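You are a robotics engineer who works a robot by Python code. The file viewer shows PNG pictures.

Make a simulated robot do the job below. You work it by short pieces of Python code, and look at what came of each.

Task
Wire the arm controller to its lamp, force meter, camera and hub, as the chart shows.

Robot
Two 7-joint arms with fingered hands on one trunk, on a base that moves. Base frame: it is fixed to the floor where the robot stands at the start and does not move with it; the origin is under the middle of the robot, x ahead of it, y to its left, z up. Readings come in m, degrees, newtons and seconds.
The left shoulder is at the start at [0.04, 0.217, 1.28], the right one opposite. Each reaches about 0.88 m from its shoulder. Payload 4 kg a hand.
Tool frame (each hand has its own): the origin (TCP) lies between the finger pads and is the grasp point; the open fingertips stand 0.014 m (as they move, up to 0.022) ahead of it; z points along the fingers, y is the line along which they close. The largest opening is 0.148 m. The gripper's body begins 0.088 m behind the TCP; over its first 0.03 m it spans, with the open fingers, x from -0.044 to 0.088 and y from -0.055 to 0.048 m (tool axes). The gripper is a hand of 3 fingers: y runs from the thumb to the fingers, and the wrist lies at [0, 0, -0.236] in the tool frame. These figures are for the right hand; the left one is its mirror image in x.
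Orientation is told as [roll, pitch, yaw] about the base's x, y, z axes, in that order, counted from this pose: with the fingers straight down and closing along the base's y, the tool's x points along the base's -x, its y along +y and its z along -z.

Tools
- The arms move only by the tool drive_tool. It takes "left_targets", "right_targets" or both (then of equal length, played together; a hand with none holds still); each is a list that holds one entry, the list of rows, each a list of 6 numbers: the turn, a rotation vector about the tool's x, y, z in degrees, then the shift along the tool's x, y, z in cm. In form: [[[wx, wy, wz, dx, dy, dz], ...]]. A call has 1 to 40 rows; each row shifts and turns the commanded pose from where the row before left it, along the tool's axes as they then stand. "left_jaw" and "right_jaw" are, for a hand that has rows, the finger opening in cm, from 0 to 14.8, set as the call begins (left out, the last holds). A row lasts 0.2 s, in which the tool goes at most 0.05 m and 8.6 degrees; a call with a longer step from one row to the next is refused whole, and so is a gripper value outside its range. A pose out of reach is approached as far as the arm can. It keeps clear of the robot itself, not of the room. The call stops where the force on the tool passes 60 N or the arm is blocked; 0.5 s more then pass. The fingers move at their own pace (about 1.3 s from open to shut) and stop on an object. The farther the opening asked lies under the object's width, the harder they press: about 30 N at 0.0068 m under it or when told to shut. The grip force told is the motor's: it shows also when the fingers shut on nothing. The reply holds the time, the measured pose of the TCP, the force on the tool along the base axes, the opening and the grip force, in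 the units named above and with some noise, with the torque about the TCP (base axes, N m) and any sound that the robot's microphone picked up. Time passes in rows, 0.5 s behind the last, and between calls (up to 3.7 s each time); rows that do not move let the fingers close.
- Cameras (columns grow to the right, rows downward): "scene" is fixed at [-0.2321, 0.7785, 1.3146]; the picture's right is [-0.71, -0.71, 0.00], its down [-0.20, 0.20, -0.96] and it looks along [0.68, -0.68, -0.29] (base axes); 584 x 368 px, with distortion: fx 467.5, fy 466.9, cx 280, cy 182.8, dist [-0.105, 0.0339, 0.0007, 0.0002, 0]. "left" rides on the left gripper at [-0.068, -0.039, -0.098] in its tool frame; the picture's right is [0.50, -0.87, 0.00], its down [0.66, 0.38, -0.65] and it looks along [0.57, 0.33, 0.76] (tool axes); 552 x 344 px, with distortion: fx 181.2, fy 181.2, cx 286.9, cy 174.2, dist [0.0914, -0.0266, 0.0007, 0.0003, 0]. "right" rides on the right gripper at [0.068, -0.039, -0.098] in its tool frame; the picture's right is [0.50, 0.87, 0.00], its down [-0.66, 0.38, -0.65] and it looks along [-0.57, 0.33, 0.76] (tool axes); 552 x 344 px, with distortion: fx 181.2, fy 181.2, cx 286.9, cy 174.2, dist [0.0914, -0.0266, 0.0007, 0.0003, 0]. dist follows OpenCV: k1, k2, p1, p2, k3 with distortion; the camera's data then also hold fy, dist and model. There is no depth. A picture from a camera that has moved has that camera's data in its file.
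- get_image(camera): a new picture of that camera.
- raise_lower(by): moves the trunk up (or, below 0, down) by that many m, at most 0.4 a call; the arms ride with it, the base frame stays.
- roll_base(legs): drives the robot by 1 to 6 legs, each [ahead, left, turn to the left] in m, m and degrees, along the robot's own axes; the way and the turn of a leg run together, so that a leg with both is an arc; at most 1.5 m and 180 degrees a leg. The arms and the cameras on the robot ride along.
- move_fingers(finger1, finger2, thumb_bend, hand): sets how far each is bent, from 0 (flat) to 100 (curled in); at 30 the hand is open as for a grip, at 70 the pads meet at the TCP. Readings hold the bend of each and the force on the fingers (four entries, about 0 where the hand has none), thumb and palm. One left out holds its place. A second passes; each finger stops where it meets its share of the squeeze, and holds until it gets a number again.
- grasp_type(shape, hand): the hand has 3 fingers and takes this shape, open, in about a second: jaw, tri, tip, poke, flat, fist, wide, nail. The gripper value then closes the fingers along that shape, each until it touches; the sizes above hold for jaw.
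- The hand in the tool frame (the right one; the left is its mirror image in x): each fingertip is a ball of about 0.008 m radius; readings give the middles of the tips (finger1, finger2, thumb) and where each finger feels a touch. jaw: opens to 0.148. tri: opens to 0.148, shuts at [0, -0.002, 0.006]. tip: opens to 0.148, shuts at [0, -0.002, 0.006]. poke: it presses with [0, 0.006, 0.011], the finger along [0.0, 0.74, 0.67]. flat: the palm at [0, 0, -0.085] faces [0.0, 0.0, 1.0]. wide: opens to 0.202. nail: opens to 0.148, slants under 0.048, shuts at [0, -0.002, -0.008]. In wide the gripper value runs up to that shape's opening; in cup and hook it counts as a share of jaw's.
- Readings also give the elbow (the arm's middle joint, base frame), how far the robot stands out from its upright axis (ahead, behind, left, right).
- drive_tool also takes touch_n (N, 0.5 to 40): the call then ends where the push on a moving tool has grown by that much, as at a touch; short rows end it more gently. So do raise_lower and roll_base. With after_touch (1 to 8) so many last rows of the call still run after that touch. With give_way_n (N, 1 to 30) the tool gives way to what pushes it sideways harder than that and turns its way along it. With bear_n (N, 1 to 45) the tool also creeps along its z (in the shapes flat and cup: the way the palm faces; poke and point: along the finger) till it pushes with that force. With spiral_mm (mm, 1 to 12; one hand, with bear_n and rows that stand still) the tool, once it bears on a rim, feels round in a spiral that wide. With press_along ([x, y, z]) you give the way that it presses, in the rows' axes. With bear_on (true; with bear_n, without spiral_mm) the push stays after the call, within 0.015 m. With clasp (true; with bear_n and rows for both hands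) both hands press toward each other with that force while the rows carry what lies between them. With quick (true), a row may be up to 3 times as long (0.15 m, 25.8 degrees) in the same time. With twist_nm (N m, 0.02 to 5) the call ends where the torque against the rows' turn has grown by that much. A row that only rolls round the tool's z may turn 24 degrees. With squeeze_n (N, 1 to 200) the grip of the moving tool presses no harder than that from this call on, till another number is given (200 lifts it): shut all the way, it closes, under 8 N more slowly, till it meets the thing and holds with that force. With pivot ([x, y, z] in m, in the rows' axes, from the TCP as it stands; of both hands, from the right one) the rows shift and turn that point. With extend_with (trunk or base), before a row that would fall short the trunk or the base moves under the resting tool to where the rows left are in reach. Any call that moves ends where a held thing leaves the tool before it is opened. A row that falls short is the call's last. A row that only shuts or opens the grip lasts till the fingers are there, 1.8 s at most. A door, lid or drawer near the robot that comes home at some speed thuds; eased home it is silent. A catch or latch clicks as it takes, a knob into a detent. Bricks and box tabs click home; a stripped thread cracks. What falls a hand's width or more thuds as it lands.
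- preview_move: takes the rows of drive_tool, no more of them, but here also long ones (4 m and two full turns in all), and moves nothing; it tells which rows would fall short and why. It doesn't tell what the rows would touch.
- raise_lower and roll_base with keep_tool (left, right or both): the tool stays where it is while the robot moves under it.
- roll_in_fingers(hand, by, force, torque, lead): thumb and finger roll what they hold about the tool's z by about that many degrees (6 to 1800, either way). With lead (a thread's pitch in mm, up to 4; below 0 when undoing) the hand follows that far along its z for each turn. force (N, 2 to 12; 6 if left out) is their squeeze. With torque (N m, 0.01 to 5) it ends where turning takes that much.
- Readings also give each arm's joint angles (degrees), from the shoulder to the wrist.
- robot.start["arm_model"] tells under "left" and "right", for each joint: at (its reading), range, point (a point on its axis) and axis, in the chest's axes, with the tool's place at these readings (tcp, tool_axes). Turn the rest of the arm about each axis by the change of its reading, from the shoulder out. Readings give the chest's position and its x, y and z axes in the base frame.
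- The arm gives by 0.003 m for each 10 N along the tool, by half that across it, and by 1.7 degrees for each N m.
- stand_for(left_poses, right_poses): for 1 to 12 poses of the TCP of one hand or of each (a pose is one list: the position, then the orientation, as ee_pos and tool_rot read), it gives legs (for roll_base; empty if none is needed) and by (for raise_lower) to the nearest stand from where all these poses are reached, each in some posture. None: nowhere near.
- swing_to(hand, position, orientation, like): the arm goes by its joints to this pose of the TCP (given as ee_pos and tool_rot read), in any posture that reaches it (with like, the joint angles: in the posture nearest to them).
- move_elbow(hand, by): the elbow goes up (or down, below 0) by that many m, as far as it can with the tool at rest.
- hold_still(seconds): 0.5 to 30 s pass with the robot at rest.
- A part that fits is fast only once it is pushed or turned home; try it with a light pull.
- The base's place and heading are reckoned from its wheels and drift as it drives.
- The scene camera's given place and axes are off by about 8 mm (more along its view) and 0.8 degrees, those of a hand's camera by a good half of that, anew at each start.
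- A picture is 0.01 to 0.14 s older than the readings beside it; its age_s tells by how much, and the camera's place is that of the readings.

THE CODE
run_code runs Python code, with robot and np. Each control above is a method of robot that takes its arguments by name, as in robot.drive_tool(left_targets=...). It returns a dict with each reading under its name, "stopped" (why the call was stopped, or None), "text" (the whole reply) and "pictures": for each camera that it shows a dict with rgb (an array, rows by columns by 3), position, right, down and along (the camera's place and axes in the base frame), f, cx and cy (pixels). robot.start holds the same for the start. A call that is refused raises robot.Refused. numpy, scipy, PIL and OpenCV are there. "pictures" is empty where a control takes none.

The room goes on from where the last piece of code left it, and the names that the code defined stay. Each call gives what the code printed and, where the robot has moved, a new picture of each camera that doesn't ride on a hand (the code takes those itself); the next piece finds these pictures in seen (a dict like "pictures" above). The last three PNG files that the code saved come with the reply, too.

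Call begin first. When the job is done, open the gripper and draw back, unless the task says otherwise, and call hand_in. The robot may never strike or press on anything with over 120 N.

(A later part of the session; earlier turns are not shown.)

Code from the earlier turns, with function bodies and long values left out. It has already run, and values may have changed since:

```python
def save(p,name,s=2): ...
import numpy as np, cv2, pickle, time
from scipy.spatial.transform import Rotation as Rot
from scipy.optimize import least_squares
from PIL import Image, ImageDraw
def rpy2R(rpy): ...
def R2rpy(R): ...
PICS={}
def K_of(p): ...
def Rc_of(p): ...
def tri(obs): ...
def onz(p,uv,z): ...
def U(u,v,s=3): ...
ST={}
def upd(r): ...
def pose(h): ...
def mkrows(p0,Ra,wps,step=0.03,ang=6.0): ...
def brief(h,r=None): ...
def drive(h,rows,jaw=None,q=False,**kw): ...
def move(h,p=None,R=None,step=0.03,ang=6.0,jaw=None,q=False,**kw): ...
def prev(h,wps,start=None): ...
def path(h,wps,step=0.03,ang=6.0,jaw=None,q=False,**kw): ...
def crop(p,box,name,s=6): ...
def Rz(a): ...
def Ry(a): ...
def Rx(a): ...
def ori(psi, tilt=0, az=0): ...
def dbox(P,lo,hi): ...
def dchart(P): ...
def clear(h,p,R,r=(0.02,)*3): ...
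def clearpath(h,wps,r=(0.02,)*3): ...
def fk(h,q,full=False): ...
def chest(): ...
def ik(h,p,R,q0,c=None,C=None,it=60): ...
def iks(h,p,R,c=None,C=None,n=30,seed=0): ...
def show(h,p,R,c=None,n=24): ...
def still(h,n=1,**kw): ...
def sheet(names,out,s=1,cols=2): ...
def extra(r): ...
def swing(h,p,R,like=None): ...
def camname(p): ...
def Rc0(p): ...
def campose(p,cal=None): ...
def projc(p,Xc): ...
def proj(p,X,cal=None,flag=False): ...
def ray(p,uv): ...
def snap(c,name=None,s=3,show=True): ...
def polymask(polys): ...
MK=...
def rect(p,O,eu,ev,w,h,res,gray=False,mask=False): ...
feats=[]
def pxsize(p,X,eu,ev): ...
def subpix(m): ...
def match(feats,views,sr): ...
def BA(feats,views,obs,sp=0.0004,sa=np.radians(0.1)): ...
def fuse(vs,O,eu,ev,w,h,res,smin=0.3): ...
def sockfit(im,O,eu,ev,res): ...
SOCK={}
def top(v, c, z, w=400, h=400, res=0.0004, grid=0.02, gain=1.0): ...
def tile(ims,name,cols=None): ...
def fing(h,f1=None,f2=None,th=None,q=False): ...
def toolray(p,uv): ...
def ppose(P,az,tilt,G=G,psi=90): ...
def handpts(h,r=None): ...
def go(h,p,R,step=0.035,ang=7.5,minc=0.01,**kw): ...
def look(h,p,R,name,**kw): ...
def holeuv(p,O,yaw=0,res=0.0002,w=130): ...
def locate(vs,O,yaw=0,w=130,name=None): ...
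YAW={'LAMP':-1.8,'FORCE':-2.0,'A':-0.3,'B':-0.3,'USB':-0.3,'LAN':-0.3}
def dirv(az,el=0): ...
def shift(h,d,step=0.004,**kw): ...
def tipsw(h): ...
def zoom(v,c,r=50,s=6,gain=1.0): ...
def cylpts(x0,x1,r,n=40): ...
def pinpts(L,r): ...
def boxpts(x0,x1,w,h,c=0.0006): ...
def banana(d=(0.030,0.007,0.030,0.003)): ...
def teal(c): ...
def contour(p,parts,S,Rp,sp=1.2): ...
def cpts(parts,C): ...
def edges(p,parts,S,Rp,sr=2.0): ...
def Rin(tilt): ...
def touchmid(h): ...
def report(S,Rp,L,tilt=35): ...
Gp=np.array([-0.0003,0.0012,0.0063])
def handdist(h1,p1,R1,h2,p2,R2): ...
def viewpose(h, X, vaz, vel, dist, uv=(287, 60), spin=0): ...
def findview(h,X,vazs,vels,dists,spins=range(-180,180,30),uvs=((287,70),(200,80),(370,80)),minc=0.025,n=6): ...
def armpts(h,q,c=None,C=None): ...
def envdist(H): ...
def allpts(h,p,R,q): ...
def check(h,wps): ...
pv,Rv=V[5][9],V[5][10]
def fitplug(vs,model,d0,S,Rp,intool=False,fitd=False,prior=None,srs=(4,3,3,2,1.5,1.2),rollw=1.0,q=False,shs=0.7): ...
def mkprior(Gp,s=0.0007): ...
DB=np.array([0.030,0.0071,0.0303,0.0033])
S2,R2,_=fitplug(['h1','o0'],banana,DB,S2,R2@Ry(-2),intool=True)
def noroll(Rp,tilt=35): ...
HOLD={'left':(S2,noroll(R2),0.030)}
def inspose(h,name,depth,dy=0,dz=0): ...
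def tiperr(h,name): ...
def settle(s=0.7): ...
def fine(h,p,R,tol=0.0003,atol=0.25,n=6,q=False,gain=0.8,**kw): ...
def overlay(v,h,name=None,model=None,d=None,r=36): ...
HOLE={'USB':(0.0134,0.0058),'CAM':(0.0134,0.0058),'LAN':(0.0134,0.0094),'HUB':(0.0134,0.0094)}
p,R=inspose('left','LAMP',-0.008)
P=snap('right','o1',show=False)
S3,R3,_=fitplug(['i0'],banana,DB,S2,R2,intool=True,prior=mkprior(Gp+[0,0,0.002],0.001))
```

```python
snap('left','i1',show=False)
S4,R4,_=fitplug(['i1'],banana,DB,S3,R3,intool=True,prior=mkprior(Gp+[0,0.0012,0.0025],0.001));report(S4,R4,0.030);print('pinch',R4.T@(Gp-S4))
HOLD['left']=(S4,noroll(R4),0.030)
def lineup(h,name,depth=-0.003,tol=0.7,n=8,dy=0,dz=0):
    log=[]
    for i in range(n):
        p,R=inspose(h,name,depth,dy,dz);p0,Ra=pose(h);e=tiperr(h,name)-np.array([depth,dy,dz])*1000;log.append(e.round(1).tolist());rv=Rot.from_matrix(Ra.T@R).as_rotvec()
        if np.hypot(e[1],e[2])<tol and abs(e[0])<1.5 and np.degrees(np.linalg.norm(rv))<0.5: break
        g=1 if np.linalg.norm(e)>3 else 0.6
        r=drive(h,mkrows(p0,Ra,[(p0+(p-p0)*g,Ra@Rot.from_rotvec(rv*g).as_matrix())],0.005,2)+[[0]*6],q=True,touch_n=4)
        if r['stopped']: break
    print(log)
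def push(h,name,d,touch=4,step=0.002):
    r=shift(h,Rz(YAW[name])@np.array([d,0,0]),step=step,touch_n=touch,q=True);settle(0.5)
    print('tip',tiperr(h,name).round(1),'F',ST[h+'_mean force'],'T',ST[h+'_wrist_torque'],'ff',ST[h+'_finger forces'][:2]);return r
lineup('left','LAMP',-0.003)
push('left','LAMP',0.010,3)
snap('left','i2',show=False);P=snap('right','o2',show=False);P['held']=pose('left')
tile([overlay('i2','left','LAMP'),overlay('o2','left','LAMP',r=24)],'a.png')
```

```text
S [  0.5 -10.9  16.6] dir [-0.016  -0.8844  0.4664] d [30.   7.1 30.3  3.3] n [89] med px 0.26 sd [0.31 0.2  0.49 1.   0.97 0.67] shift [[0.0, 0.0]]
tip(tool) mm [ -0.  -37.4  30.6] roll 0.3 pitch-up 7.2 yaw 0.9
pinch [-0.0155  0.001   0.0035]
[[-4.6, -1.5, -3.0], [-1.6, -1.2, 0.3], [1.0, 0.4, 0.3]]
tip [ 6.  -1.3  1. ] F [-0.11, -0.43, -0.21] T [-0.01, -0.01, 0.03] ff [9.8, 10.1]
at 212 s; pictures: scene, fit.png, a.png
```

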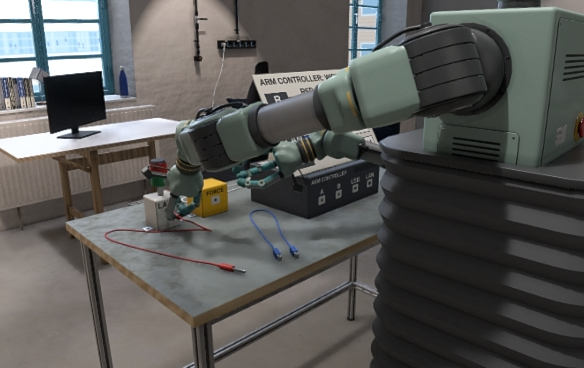

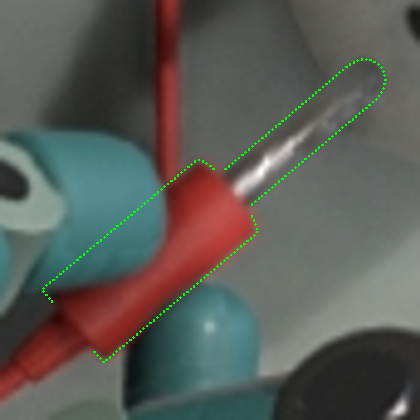

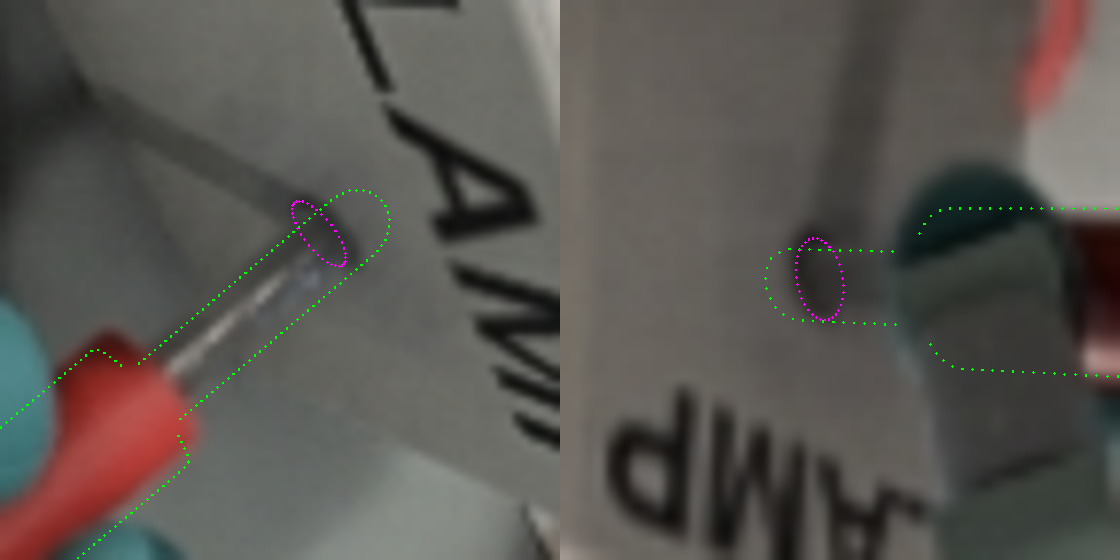

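```python
push('left','LAMP',0.010,4)
snap('left','i3',show=False)
if not ST['stopped'] and abs(ST['left_mean force'][0])<2: push('left','LAMP',0.009,5)
snap('left','i4',show=False);P=snap('right','o3',show=False);P['held']=pose('left')
tile([overlay('i3','left','LAMP'),overlay('i4','left','LAMP'),overlay('o3','left','LAMP',r=24)],'a.png')
```

```text
>> ["stopped in row 5 (left hand): the force on the tool changed by as much as was asked; the commanded pose now lies on the row's line, as far along as the tool got"]
tip [12.6 -0.7  0.7] F [-0.3, -0.42, -0.26] T [0.01, 0.01, 0.0] ff [9.9, 10.6]
  >> ["stopped in row 5 (left hand): the force on the tool changed by as much as was asked; the commanded pose now lies on the row's line, as far along as the tool got"]
tip [19.8  0.4  1.8] F [-3.04, -0.7, -0.2] T [-0.01, 0.02, -0.01] ff [9.6, 11.0]
at 217 s; pictures: scene, a.png
```

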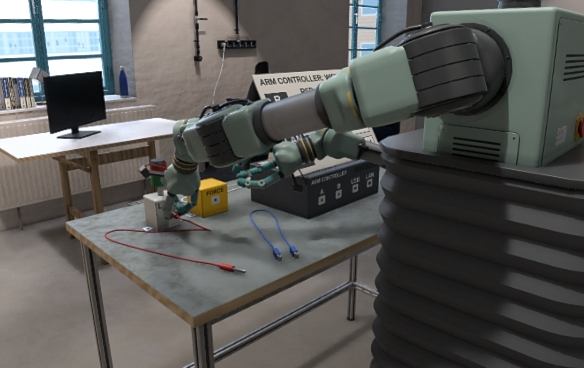

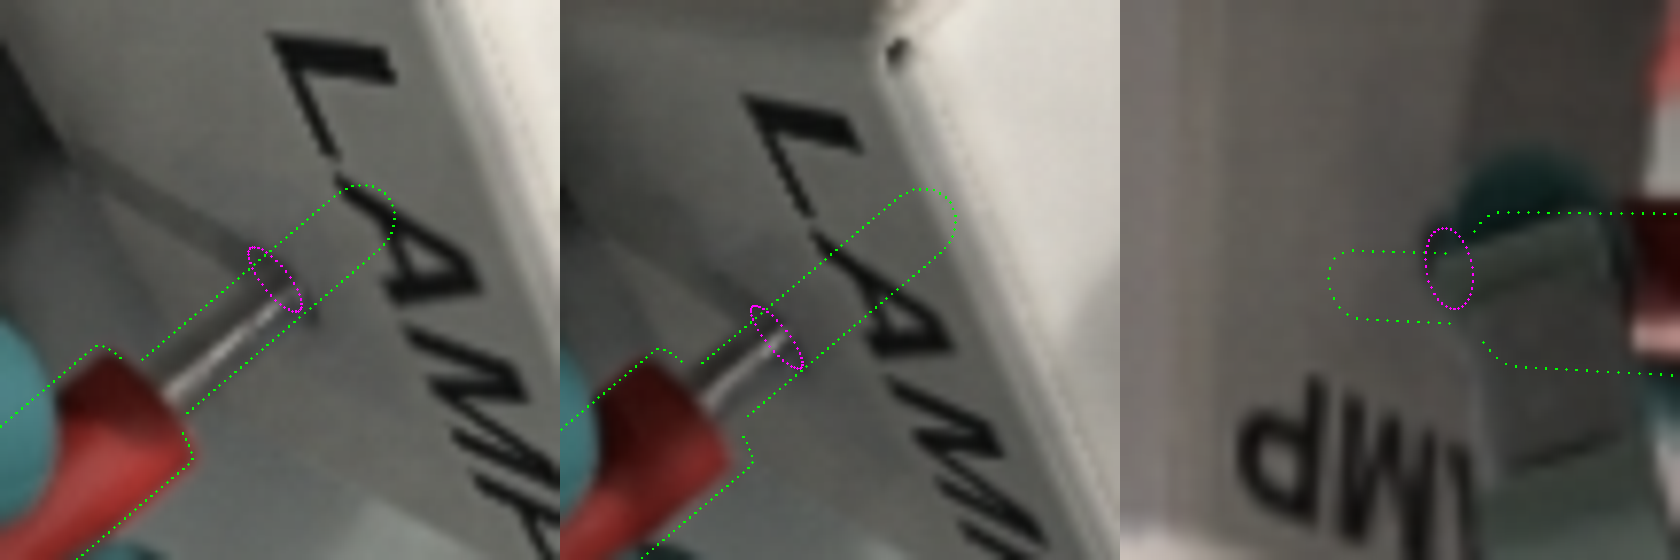

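```python
r=shift('left',Rz(YAW['LAMP'])@np.array([0.016,0,-0.001]),step=0.002,touch_n=9);settle(0.5)
print(tiperr('left','LAMP').round(1),ST['left_mean force'],ST['left_finger forces'],ST['left_fingertips'],ST['left_touch'])
snap('left','i5',show=False);P=snap('right','o4',show=False);P['held']=pose('left')
tile([overlay('i5','left','LAMP',r=50),overlay('o4','left','LAMP',r=40)],'a.png')
```

```text
left t 218.3 pos [0.7576 0.1809 0.9062] rpy [-27.6, -0.1, 87.5] F [-6.3, -0.8, 0.7] T [-0.03, 0.07, 0.01] open 0.0354 g 11.2 | stopped: stopped in row 6 (left hand): the force on the tool changed by as much as was asked; the commanded pose now lies on the row's line, as far along as the tool got
  >> ["stopped in row 6 (left hand): the force on the tool changed by as much as was asked; the commanded pose now lies on the row's line, as far along as the tool got"]
[23.9 -0.7  1. ] [-5.59, -0.68, 1.29] [9.5, 11.1, 0.1, 0.1, 0.0, 0.0] [[-0.0115, 0.0043, 0.0055], [0.0114, 0.0027, 0.0054], [0.0, 0.0285, -0.038]] [[-0.0063, 0.0044, 0.0069], [0.0066, 0.0037, 0.0078], None]
at 219 s; pictures: scene, a.png
```

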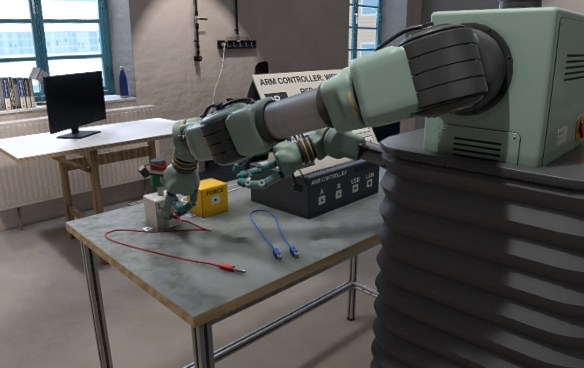

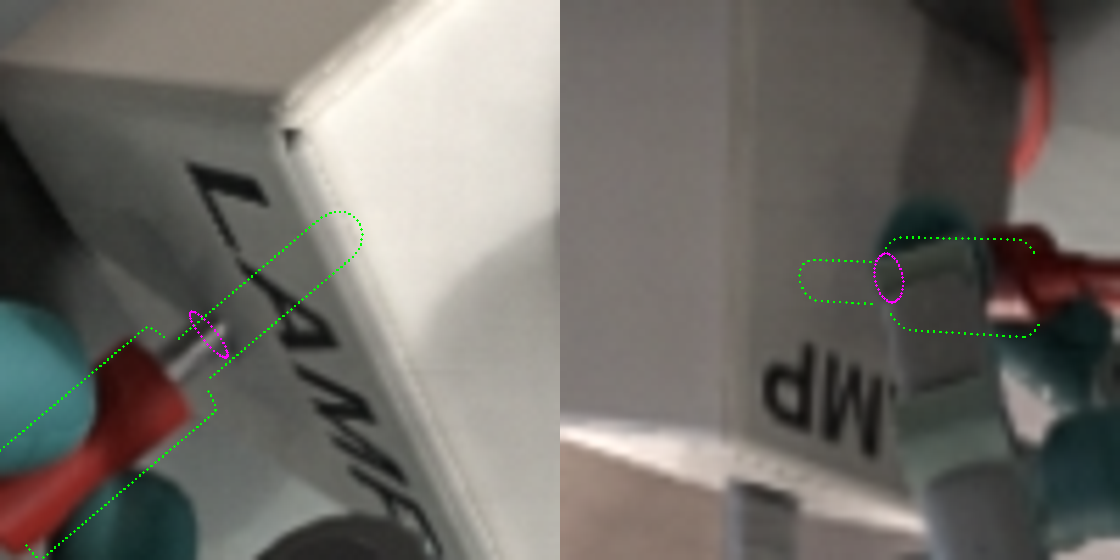

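```python
def status(h,name):
    print('tip',tiperr(h,name).round(1),'F',ST.get(h+'_mean force'),'ff',ST[h+'_finger forces'][:3],'tips',(np.array(ST[h+'_fingertips'][:2])*1000).round(1).tolist(),'rot',ST[h+'_tool_rot'])
r=shift('left',Rz(YAW['LAMP'])@np.array([0.016,0,0]),step=0.0015,touch_n=9);settle(0.5);status('left','LAMP');print(ST['left_touch'])
snap('left','i6',show=False);P=snap('right','o5',show=False);P['held']=pose('left')
tile([overlay('i6','left','LAMP',r=50),overlay('o5','left','LAMP',r=40)],'a.png')
```

```text
left t 220.4 pos [0.76   0.1821 0.9064] rpy [-27.4, -0.1, 87.3] F [-5.3, -1.3, 2.0] T [-0.03, 0.08, -0.03] open 0.0356 g 10.6 | stopped: stopped in row 6 (left hand): the force on the tool changed by as much as was asked; the commanded pose now lies on the row's line, as far along as the tool got
  >> ["stopped in row 6 (left hand): the force on the tool changed by as much as was asked; the commanded pose now lies on the row's line, as far along as the tool got"]
tip [26.1  0.7  1.2] F [-5.18, -0.5, 1.81] ff [10.4, 11.5, 0.0] tips [[-10.3, 2.8, 5.4], [10.7, 3.0, 5.1]] rot [-27.5, -0.1, 87.4]
[[-0.0067, 0.0047, 0.0089], [0.0068, 0.0049, 0.0101], None]
at 221 s; pictures: scene, a.png
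```

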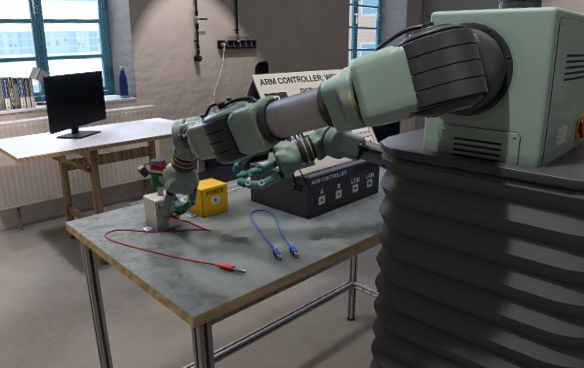

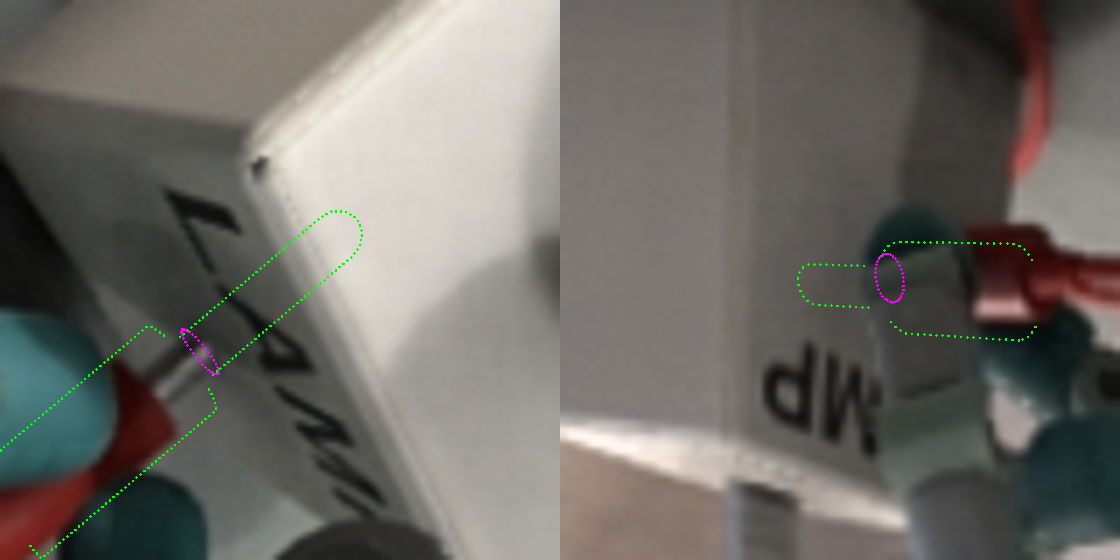

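```python
shift('left',[-0.002,0,0],step=0.002,q=True)
fing('left',60,60)
shift('left',[-0.022,0,0.006],step=0.005);settle()
snap('left','i7',show=False);P=snap('right','o6',show=False)
Sw,Rw,_=fitplug(['i7','o6'],lambda d:[cylpts(-d[0],0,d[1]),cylpts(0,0.008,d[3]),cylpts(-d[0]-0.01,-d[0],0.0035,12),cylpts(0.006,0.012,0.004,12)],DB,SOCK['LAMP']+[-0.010,0,0],Rz(-1.8))
print((Sw-SOCK['LAMP'])*1000)
tile([zoom('i7',proj(PICS['i7'],Sw),45,6,1.4),zoom('o6',proj(PICS['o6'],Sw),27,10,1.4)],'a.png')
```

```text
bend [60.0, 60.0, 100.0] tips [[-23.2, 13.4, 4.7], [24.3, 12.8, 5.1], [-0.2, 28.5, -37.6]] ff [0.0, 0.0, 0.1, 0.0, 0.0, 0.0] g 0.0 F [-0.7, 0.3, 0.7] None
left t 224.0 pos [0.7368 0.1817 0.9118] rpy [-27.5, -0.2, 87.5] F [-0.7, -0.1, 0.4] T [0.0, 0.02, 0.0] open 0.037 g 0.0 | stopped: None
S [772.2 180.6 894.3] dir [0.9738 0.0634 0.2183] d [30.   7.1 30.3  3.3] n [84, 24] med px 0.18 sd [0.55 0.57 0.7  1.   1.44 0.84] shift [[0.5, 0.0], [1.0, 0.0]]
[-8.7385  0.5126 -0.8527]
at 225 s; pictures: scene, fit.png, a.png
```

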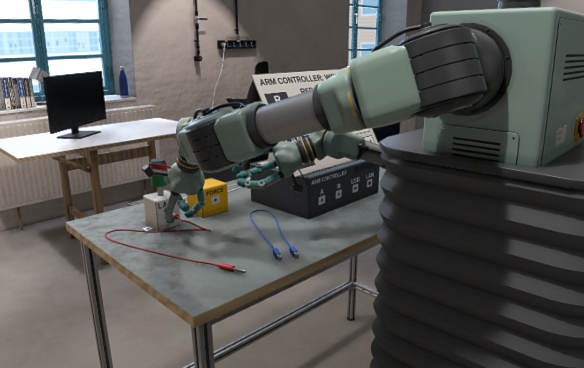

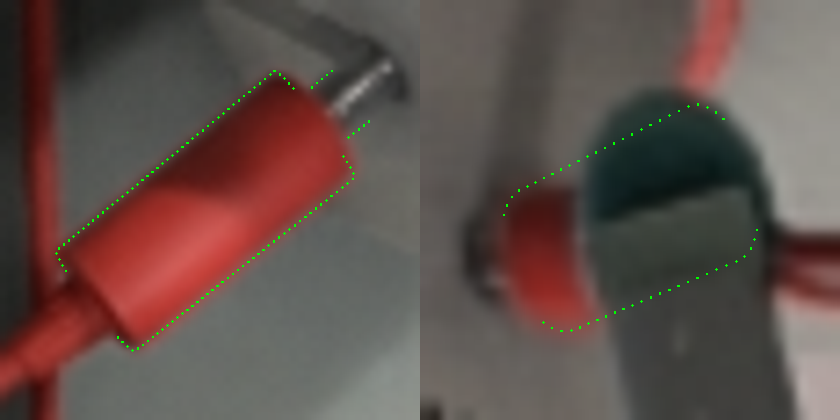

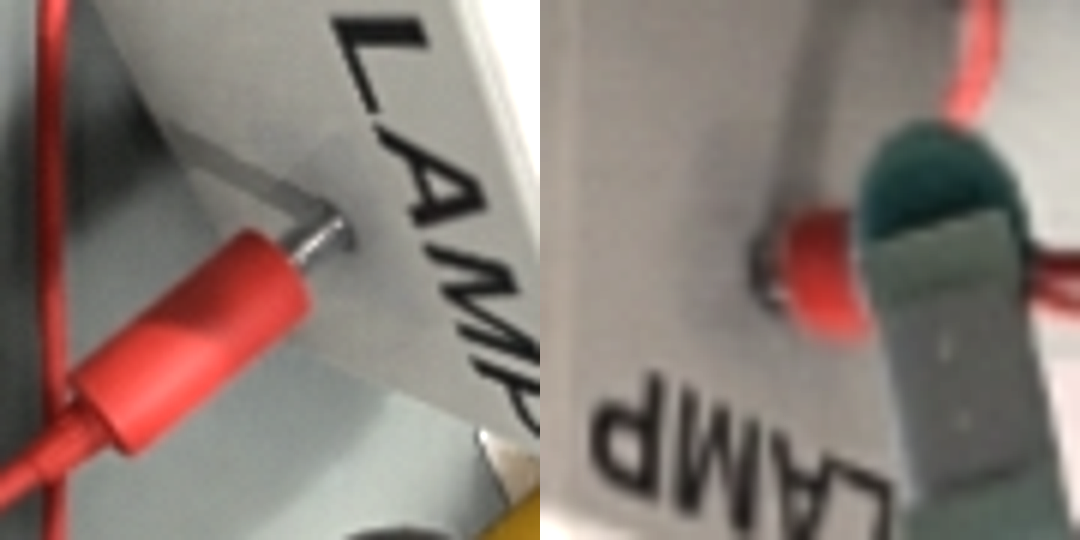

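```python
G2=np.array([0,0.003,0.008])
def along(name,d,dz=0,dy=0): return SOCK[name]+Rz(YAW[name])@np.array([d,dy,dz])
def pincherr(h,name,Gx=G2):
    t,R=pose(h);return Rz(YAW[name]).T@(t+R@Gx-SOCK[name])*1000
p,R=ppose(along('LAMP',-0.049,-0.0005),YAW['LAMP'],35,G2)
move('left',p,R,step=0.005,ang=3);fine('left',p,R,tol=0.001,n=3)
fing('left',70,70);fing('left',73,73);print(ST.get('left_touch'),pincherr('left','LAMP'))
snap('left','i8',show=False);P=snap('right','o7',show=False)
tile([zoom('i8',proj(PICS['i8'],Sw-[0.02,0,0]),45,6,1.4),zoom('o7',proj(PICS['o7'],Sw-[0.02,0,0]),27,10,1.4)],'a.png')
```

```text
left t 225.8 pos [0.7268 0.1815 0.9038] rpy [-35.2, -0.2, 88.1] F [0.3, -0.3, -0.7] T [-0.02, 0.01, 0.0] open 0.037 g 0.0 | stopped: None
fine [np.float64(3.0), np.float64(1.7), np.float64(0.3)] err mm [-1.4   0.07 -1.16] deg 0.1
bend [68.0, 69.0, 100.0] tips [[-9.6, 5.0, 7.1], [7.4, 3.5, 7.3], [0.4, 28.3, -37.6]] ff [0.7, 2.2, 0.0, 0.0, 0.1, 0.1] g 1.4 F [-2.4, -0.5, 0.6] None
bend [70.0, 70.0, 100.0] tips [[-7.4, 3.0, 4.9], [6.5, 2.5, 4.7], [0.4, 28.3, -37.6]] ff [3.6, 5.5, 0.0, 0.0, 0.0, 0.1] g 4.4 F [-3.6, -0.4, -0.4] None
[[-0.003, -0.0004, 0.0063], [0.0024, 0.0001, 0.0068], None] [-51.2944  -0.5845  -1.9641]
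at 233 s; pictures: scene, a.png
```

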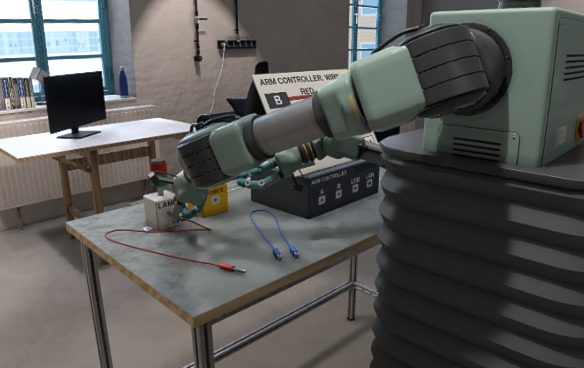

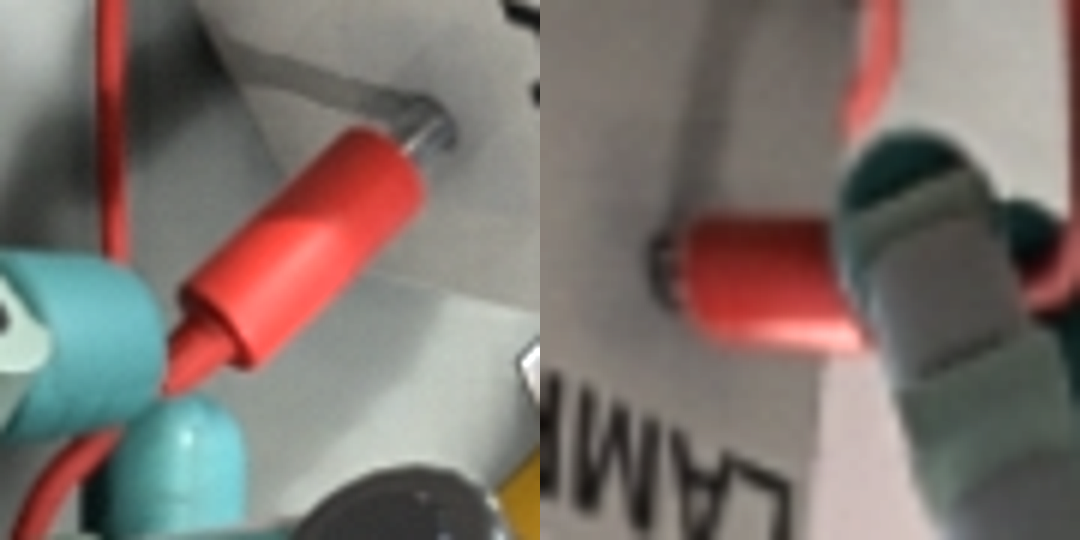

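```python
def bodyonly(d): return [cylpts(-d[0],0,d[1]),cylpts(0,0.001,d[3]),cylpts(-d[0]-0.01,-d[0],0.0035,12),cylpts(-0.001,0.012,0.0045,12)]
def gap(h,name,g0,model=bodyonly,d=None,v='tmp'):
    snap(h,v,show=False);Rw=Rz(YAW[name])
    pr=lambda S,R:np.r_[(Rw.T@(S-SOCK[name]))[1:]/0.001,(Rw.T@R[:,0])[1:]/0.03]
    S,R,_=fitplug([v],model,DB if d is None else d,along(name,-g0),Rw,prior=pr,q=True);e=Rw.T@(S-SOCK[name])*1000;print('shoulder',e.round(1));return -e[0]/1000
g=gap('left','LAMP',0.008);ims=[]
for i in range(4):
    r=shift('left',Rz(YAW['LAMP'])@np.array([0.004,0,0.0003]),step=0.002,touch_n=14,q=True);settle(0.5);print(pincherr('left','LAMP').round(1),ST['left_mean force'],ST['left_finger forces'][:2],ST['left_touch'])
    snap('left',f'j{i}',show=False);ims.append(zoom(f'j{i}',proj(PICS[f'j{i}'],along('LAMP',-0.02)),42,5,1.4))
    if r['stopped']: break
tile(ims,'a.png')
```

```text
shoulder [-8.7 -0.9 -1.6]
[-49.1  -1.2  -1.7] [-10.13, 0.2, 0.03] [5.9, 8.1] [[-0.0023, 0.0026, 0.0069], [0.0027, 0.0025, 0.0068], None]
[-45.    0.3  -1.8] [-9.22, 0.93, -0.18] [6.0, 7.0] [[-0.0028, 0.0017, 0.0073], [0.0034, 0.0025, 0.0073], None]
[-41.2   0.3  -2.1] [-10.79, -0.07, -1.49] [6.4, 8.4] [[-0.0031, 0.0024, 0.0073], [0.0036, 0.0023, 0.0057], None]
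  >> ['heard: snap']
[-37.2  -0.3  -0.5] [-14.5, 0.25, -0.73] [7.1, 9.7] [[-0.0042, 0.0032, 0.0074], [0.0028, 0.0045, 0.0065], None]
at 239 s; pictures: scene, fit.png, a.png
```

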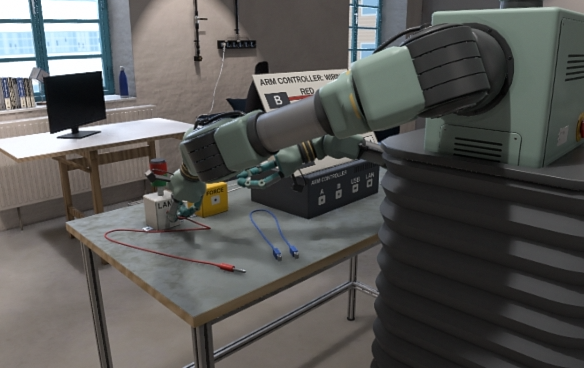

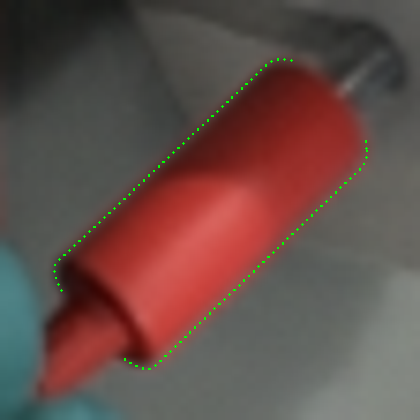

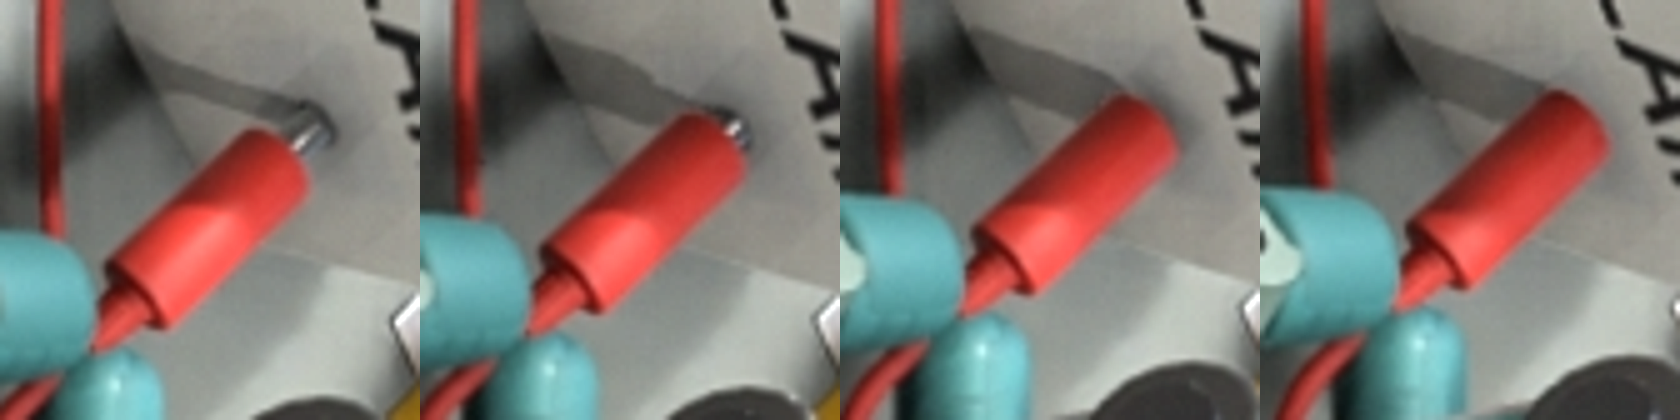

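```python
shift('left',Rz(YAW['LAMP'])@np.array([-0.005,0,0]),step=0.003,q=True);settle(0.5);print(ST['left_mean force'])
fing('left',58,58)
shift('left',[-0.012,0,0.012],step=0.005);settle()
g=gap('left','LAMP',0.0)
shift('left',[-0.04,0,0.05],step=0.015)
wp=[([0.51,-0.02,1.02],Rv),([0.47,-0.3,1.05],ori(70,45,10)),([0.45,-0.5,1.05],ori(90,30,10))]
check('right',wp);path('right',wp,step=0.035)
go('left',[0.55,0.1,1.0],ori(130,10));snap('left','k0',2)
```

```text
[-6.59, 0.23, -1.91]
bend [57.0, 57.0, 100.0] tips [[-27.9, 15.6, 5.9], [28.5, 15.8, 5.7], [0.0, 28.1, -39.9]] ff [0.0, 0.0, 0.0, 0.1, 0.0, 0.0] g 0.1 F [0.3, 0.7, 0.3] None
left t 242.6 pos [0.7277 0.1807 0.9174] rpy [-35.2, 0.0, 88.3] F [-0.5, -0.2, -0.6] T [0.02, 0.03, -0.01] open 0.0389 g 0.2 | stopped: None
shoulder [ 2.7 -0.9 -1.6]
left t 244.9 pos [0.6893 0.1803 0.9657] rpy [-35.1, 0.0, 88.1] F [0.4, 0.0, -0.3] T [0.02, 0.0, 0.01] open 0.0391 g 0.1 | stopped: None
hand ('chart', 0.038) arm ('ctrl', 0.099) other arm 0.056 ik err 0.0 q [  51.   92.  -57.  110.  101.  -64. -152.]
right t 250.7 pos [ 0.4502 -0.499   1.0509] rpy [-30.2, 0.0, 100.0] F [0.8, 0.4, 0.2] T [-0.02, 0.0, 0.0] open 0.0143 g 0.1 | stopped: None
left t 253.3 pos [0.5514 0.1001 1.0001] rpy [-7.9, 6.6, 129.6] F [-0.1, -1.0, 0.3] T [-0.01, 0.02, 0.03] open 0.0387 g 0.0 | stopped: None
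at 253 s; pictures: scene, fit.png, k0.png
```

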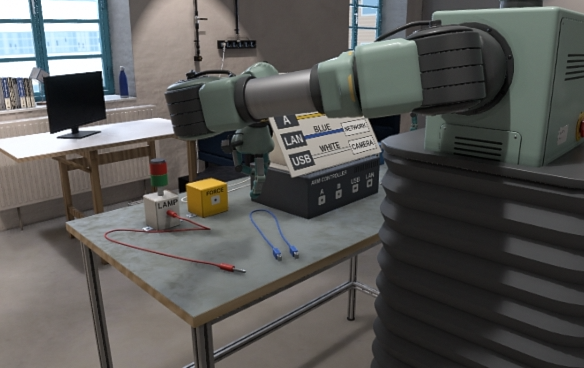

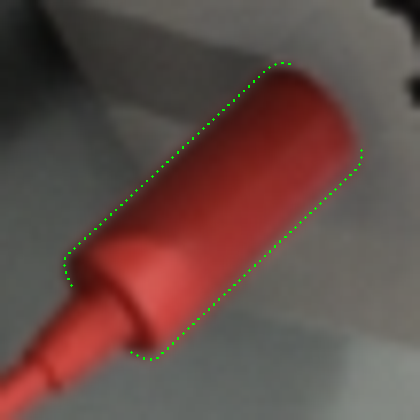

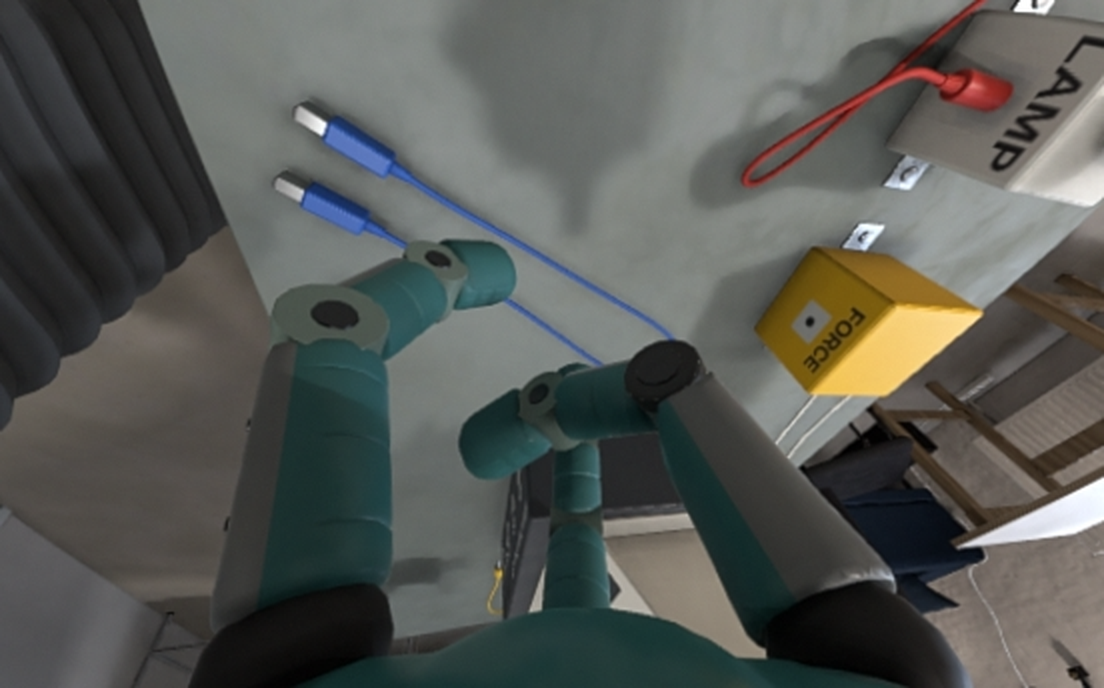

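```python
TR=[np.eye(3),np.zeros(3)]   # true = TR[0]@reported+TR[1]
def pose(h): return TR[0]@np.array(ST[h+'_ee_pos'],float)+TR[1],TR[0]@rpy2R(ST[h+'_tool_rot'])
def chest(): return TR[0]@np.array(ST['chest position'])+TR[1],TR[0]@np.array(ST['chest axes']).T
def xform(p,R,t):
    p['position']=R@np.array(p['position'])+t
    for k in('right','down','along'): p[k]=R@np.array(p[k])
    p.pop('Rc0',None)
    for k in('tcp','held'):
        if k in p: p[k]=(R@p[k][0]+t,R@p[k][1])
def handmask(p):
    c=cv2.GaussianBlur(p['rgb'],(0,0),1).astype(float)
    return MK['lc' if p['cam']=='left' else 'rc']
def snap(c,name=None,s=3,show=True):
    r=robot.get_image(camera=c);p=r['pictures'][c];p['cam']=c
    if c!='scene':
        xform(p,*TR);p['tcp']=pose(c);p['tips']=np.array(ST[c+'_fingertips']);p['mask']=handmask(p)
    name=name or c;PICS[name]=p
    if show: save(p,name+'.png',s)
    return p
def swing(h,p,R,like=None):
    p=TR[0].T@(np.array(p)-TR[1]);R=TR[0].T@R;kw={} if like is None else {'like':[float(x) for x in like]}
    r=upd(robot.swing_to(hand=h,position=[float(x) for x in p],orientation=[float(x) for x in R2rpy(R)],**kw));brief(h,r);extra(r);print(ST[h+'_joint angles'],ST[h+'_elbow']);return r
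def reloc(vs,srs=(22,8,5),fs=None):
    fs=fs or [f for f in feats if 'T' in f];Rt=np.eye(3);tt=np.zeros(3)
    for sr in srs:
        ob=[]
        for f in fs:
            for v in vs:
                p=PICS[v];w=f['w'];im,mk=rect(p,f['X'],f['eu'],f['ev'],w+2*sr,w+2*sr,f['res'],True,True)
                if mk[sr:-sr,sr:-sr].mean()<0.97 or pxsize(p,f['X'],f['eu'],f['ev'])<0.2: continue
                r=subpix(cv2.matchTemplate(cv2.GaussianBlur(im,(0,0),1.0),f['T'],cv2.TM_CCOEFF_NORMED))
                if r and r[2]>0.75: ob.append((p,f['X'],proj(p,f['X']+f['res']*(r[0]*f['eu']+r[1]*f['ev']))))
        c=np.array([0.6,-0.28,0.95])
        def res(x):
            R=Rz(x[3]);return np.r_[np.concatenate([proj(p,R.T@(X-c-x[:3]*1e-3)+c)-uv for p,X,uv in ob]),x[2]*1.0]
        s=least_squares(res,np.zeros(4),loss='cauchy',f_scale=0.5);x=s.x;R=Rz(x[3]);t=c+x[:3]*1e-3-R@c
        for v in vs: xform(PICS[v],R,t)
        TR[1]=R@TR[1]+t;TR[0]=R@TR[0]
        print(len(ob),'corr mm,deg',x.round(2),'med px',np.median(np.abs(s.fun)).round(2))
def base(legs,**kw):
    r=upd(robot.roll_base(legs=[[float(x) for x in l] for l in legs],**kw));print('base',ST['robot x, y, heading'],r['stopped'],ST['stands out']);extra(r);return r
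go('left',[0.44,0.1,1.05],ori(130,10));go('right',[0.44,-0.4,1.05],ori(70,20))
fing('right',60,60,100)
base([[0,-0.3,0]]);settle(1)
look('left',[0.47,-0.15,1.05],ori(150,25,-10),'ra');look('right',[0.47,-0.42,1.03],ori(30,25,10),'rb')
reloc(['ra','rb']);sheet(['ra','rb'],'sheet.png',1.5)
```

```text
left t 254.7 pos [0.44   0.0994 1.0513] rpy [-7.6, 6.4, 129.7] F [0.5, -0.9, 0.6] T [-0.01, 0.03, -0.03] open 0.0388 g 0.1 | stopped: None
right t 256.1 pos [ 0.4392 -0.3993  1.0509] rpy [-19.0, -6.7, 71.0] F [-0.4, 0.1, 0.3] T [-0.02, 0.02, 0.0] open 0.0143 g 0.0 | stopped: None
bend [60.0, 60.0, 100.0] tips [[22.5, 12.5, 5.5], [-23.4, 13.2, 6.0], [0.7, 27.7, -40.0]] ff [0.1, 0.1, 0.1, 0.0, 0.0, 0.0] g 0.1 F [-0.5, 0.0, 0.4] None
base [0.0053, -0.3026, -0.3] None [0.474, 0.276, 0.44, 0.642]
left t 262.8 pos [ 0.4694 -0.1488  1.0504] rpy [-12.9, 21.5, 137.4] F [0.3, 0.4, -0.9] T [-0.01, 0.0, 0.0] open 0.0393 g 0.0 | stopped: None
right t 266.3 pos [ 0.4705 -0.4193  1.0302] rpy [-12.8, -21.4, 42.4] F [-0.1, 0.1, -0.4] T [0.01, 0.02, -0.01] open 0.0371 g 0.1 | stopped: None
11 corr mm,deg [-2.06  0.34 -0.45  0.12] med px 0.19
11 corr mm,deg [ 0.01 -0.03 -0.04 -0.01] med px 0.15
11 corr mm,deg [ 0.01  0.   -0.01  0.  ] med px 0.14
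at 267 s; pictures: scene, sheet.png
```

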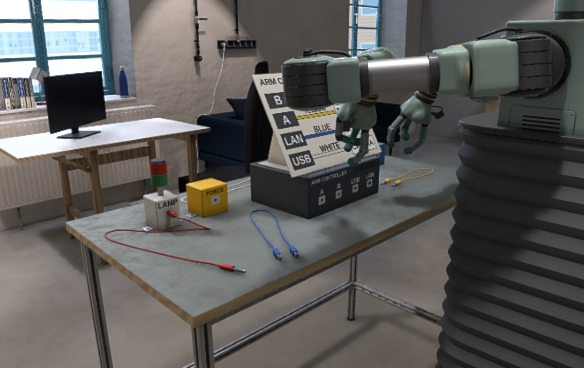

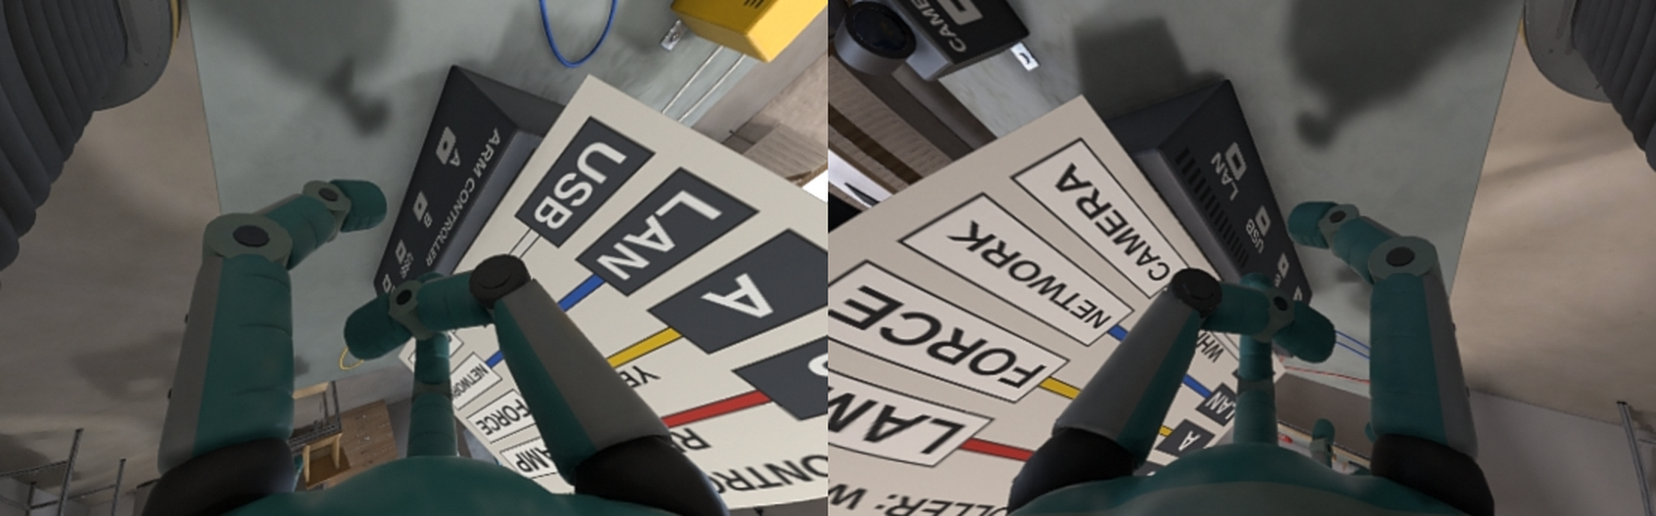

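```python
def tuckmask(h):
    if h=='left': return polymask([[(620,350),(790,350),(880,400),(880,520),(1050,500),(1360,870),(1460,1040),(280,1040),(310,890),(400,440)]])
    return polymask([[(900,395),(1100,395),(1260,470),(1310,890),(1350,1040),(350,1040),(440,870),(670,530),(850,540),(840,440)]])
def handmask(p):
    if p['tips'][2,1]>0.015: return tuckmask(p['cam'])
    return MK['lc' if p['cam']=='left' else 'rc']
def look(h,p,R,name,**kw):
    r=go(h,p,R,**kw)
    if r['stopped']: raise Exception(r['stopped'])
    upd(robot.hold_still(seconds=0.5));return snap(h,name,show=False)
vw=[([0.52,-0.6,0.99],ori(60,15)),([0.6,-0.58,0.92],ori(20,5)),([0.7,-0.6,0.915],ori(30,35)),([0.7,-0.61,0.92],ori(-20,30)),([0.7,-0.72,0.92],ori(-20,30)),([0.7,-0.73,0.915],ori(30,35)),([0.7,-0.74,0.915],ori(90,40)),([0.7,-0.59,0.915],ori(90,40))]
c,e=check('right',vw);r=prev('right',vw)
if c>0.012 and 'every row' in r['text']:
    for i,(p,R) in enumerate(vw): look('right',p,R,f'rc{i}',q=True)
    sheet([f'rc{i}' for i in range(8)],'sheet.png',1,cols=3)
```

```text
hand ('hub', 0.019) arm ('chart', 0.065) other arm 0.18 ik err 0.0002 q [  55.   36.  -60.   76.   55.  -67. -122.]
every row is in reach
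right fingertips at the last pose, as now bent (base frame): [[0.695, -0.615, 0.903], [0.695, -0.569, 0.903], [0.655, -0.592, 0.927]]
at 286 s; pictures: scene, sheet.png
```

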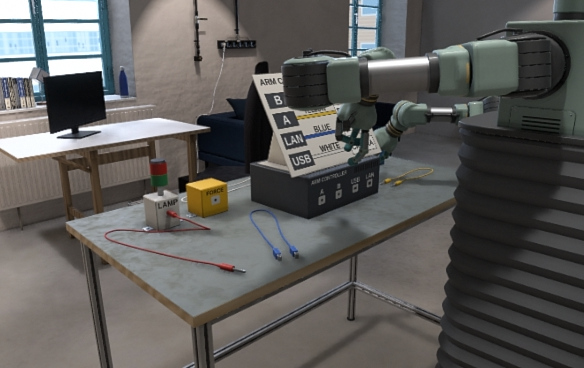

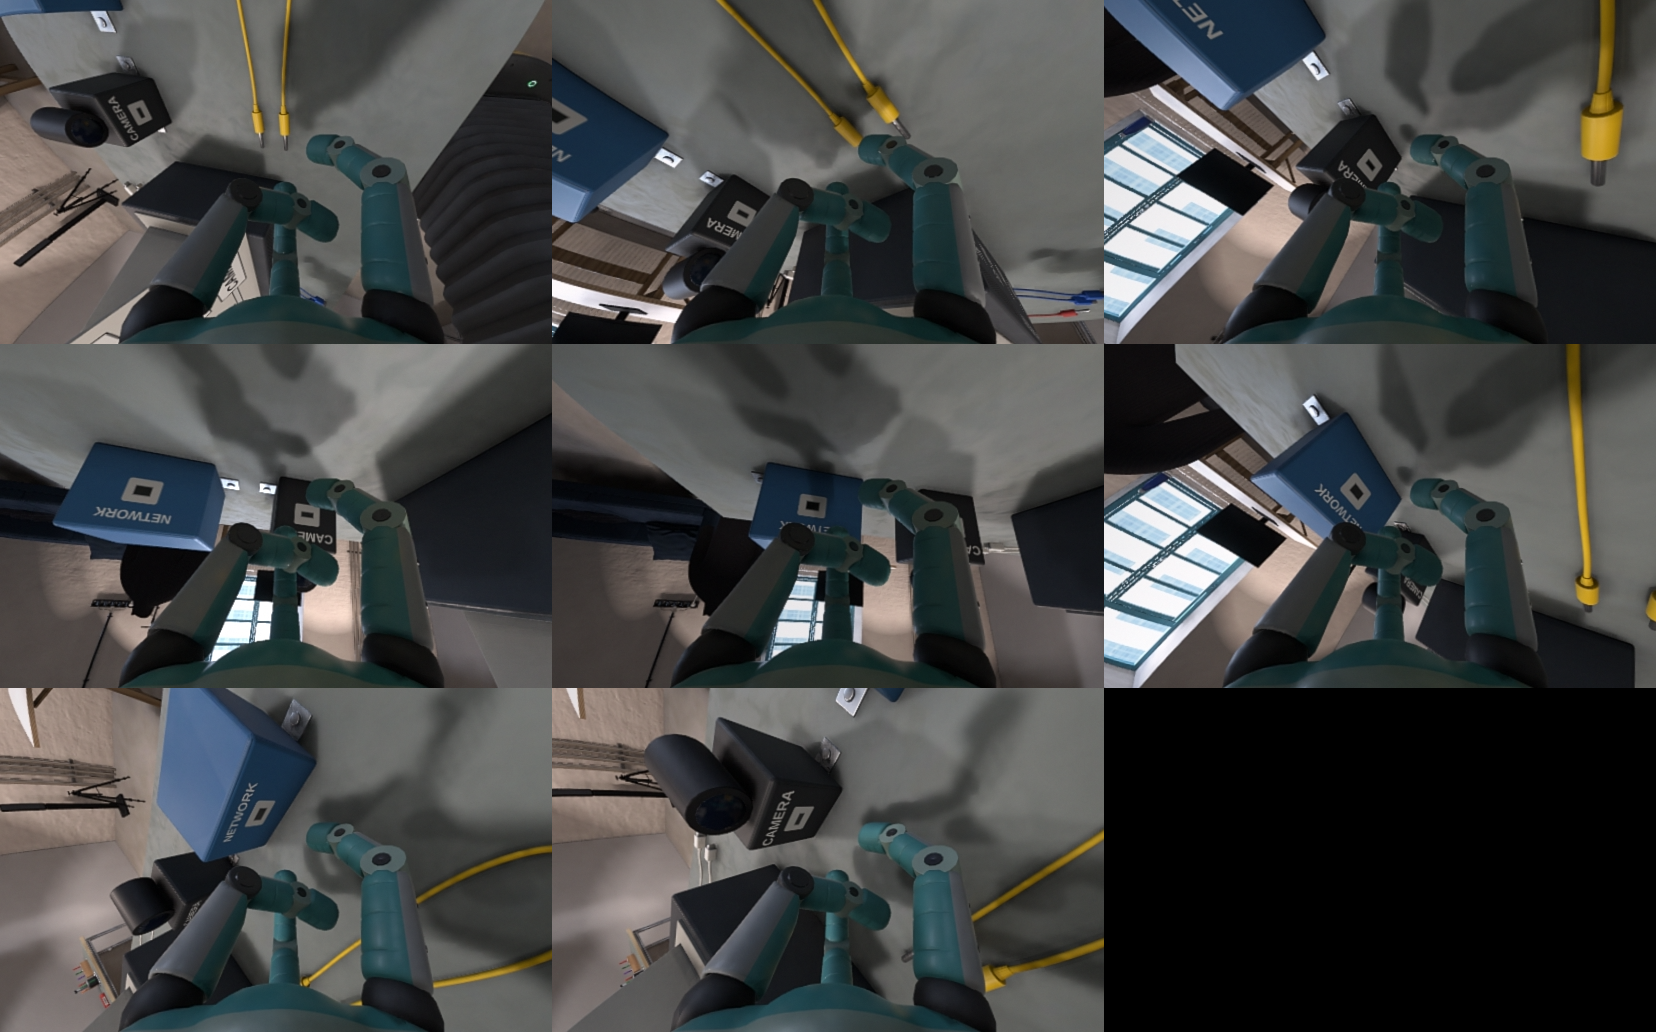

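```python
SOCK['CAM']=locate(['rc0','rc1','rc2','rc3','rc7'],[0.757,-0.578,0.895],-2,w=170)
SOCK['HUB']=locate(['rc3','rc4','rc5','rc6','cr6'],[0.752,-0.73,0.895],-2,w=170)
ims=[top(v,(0.755,-0.66),0.85,800,150,0.0004,gain=1.6) for v in['rc2','rc3','rc4','rc5','rc6','rc7']];tile(ims,'a.png',2)
tile([top(v,(0.585,-0.575),0.857,440,440,0.00025) for v in['rc0','rc1','cr7','cr4']],'b.png',4)
```

```text
[ 0.758  -0.5794  0.8943] 5 [0.92 1.55 0.54 0.34 0.33]
[ 0.7522 -0.7393  0.8948] 5 [0.28 0.43 0.38 0.49 0.44]
at 286 s; pictures: a.png, b.png
```

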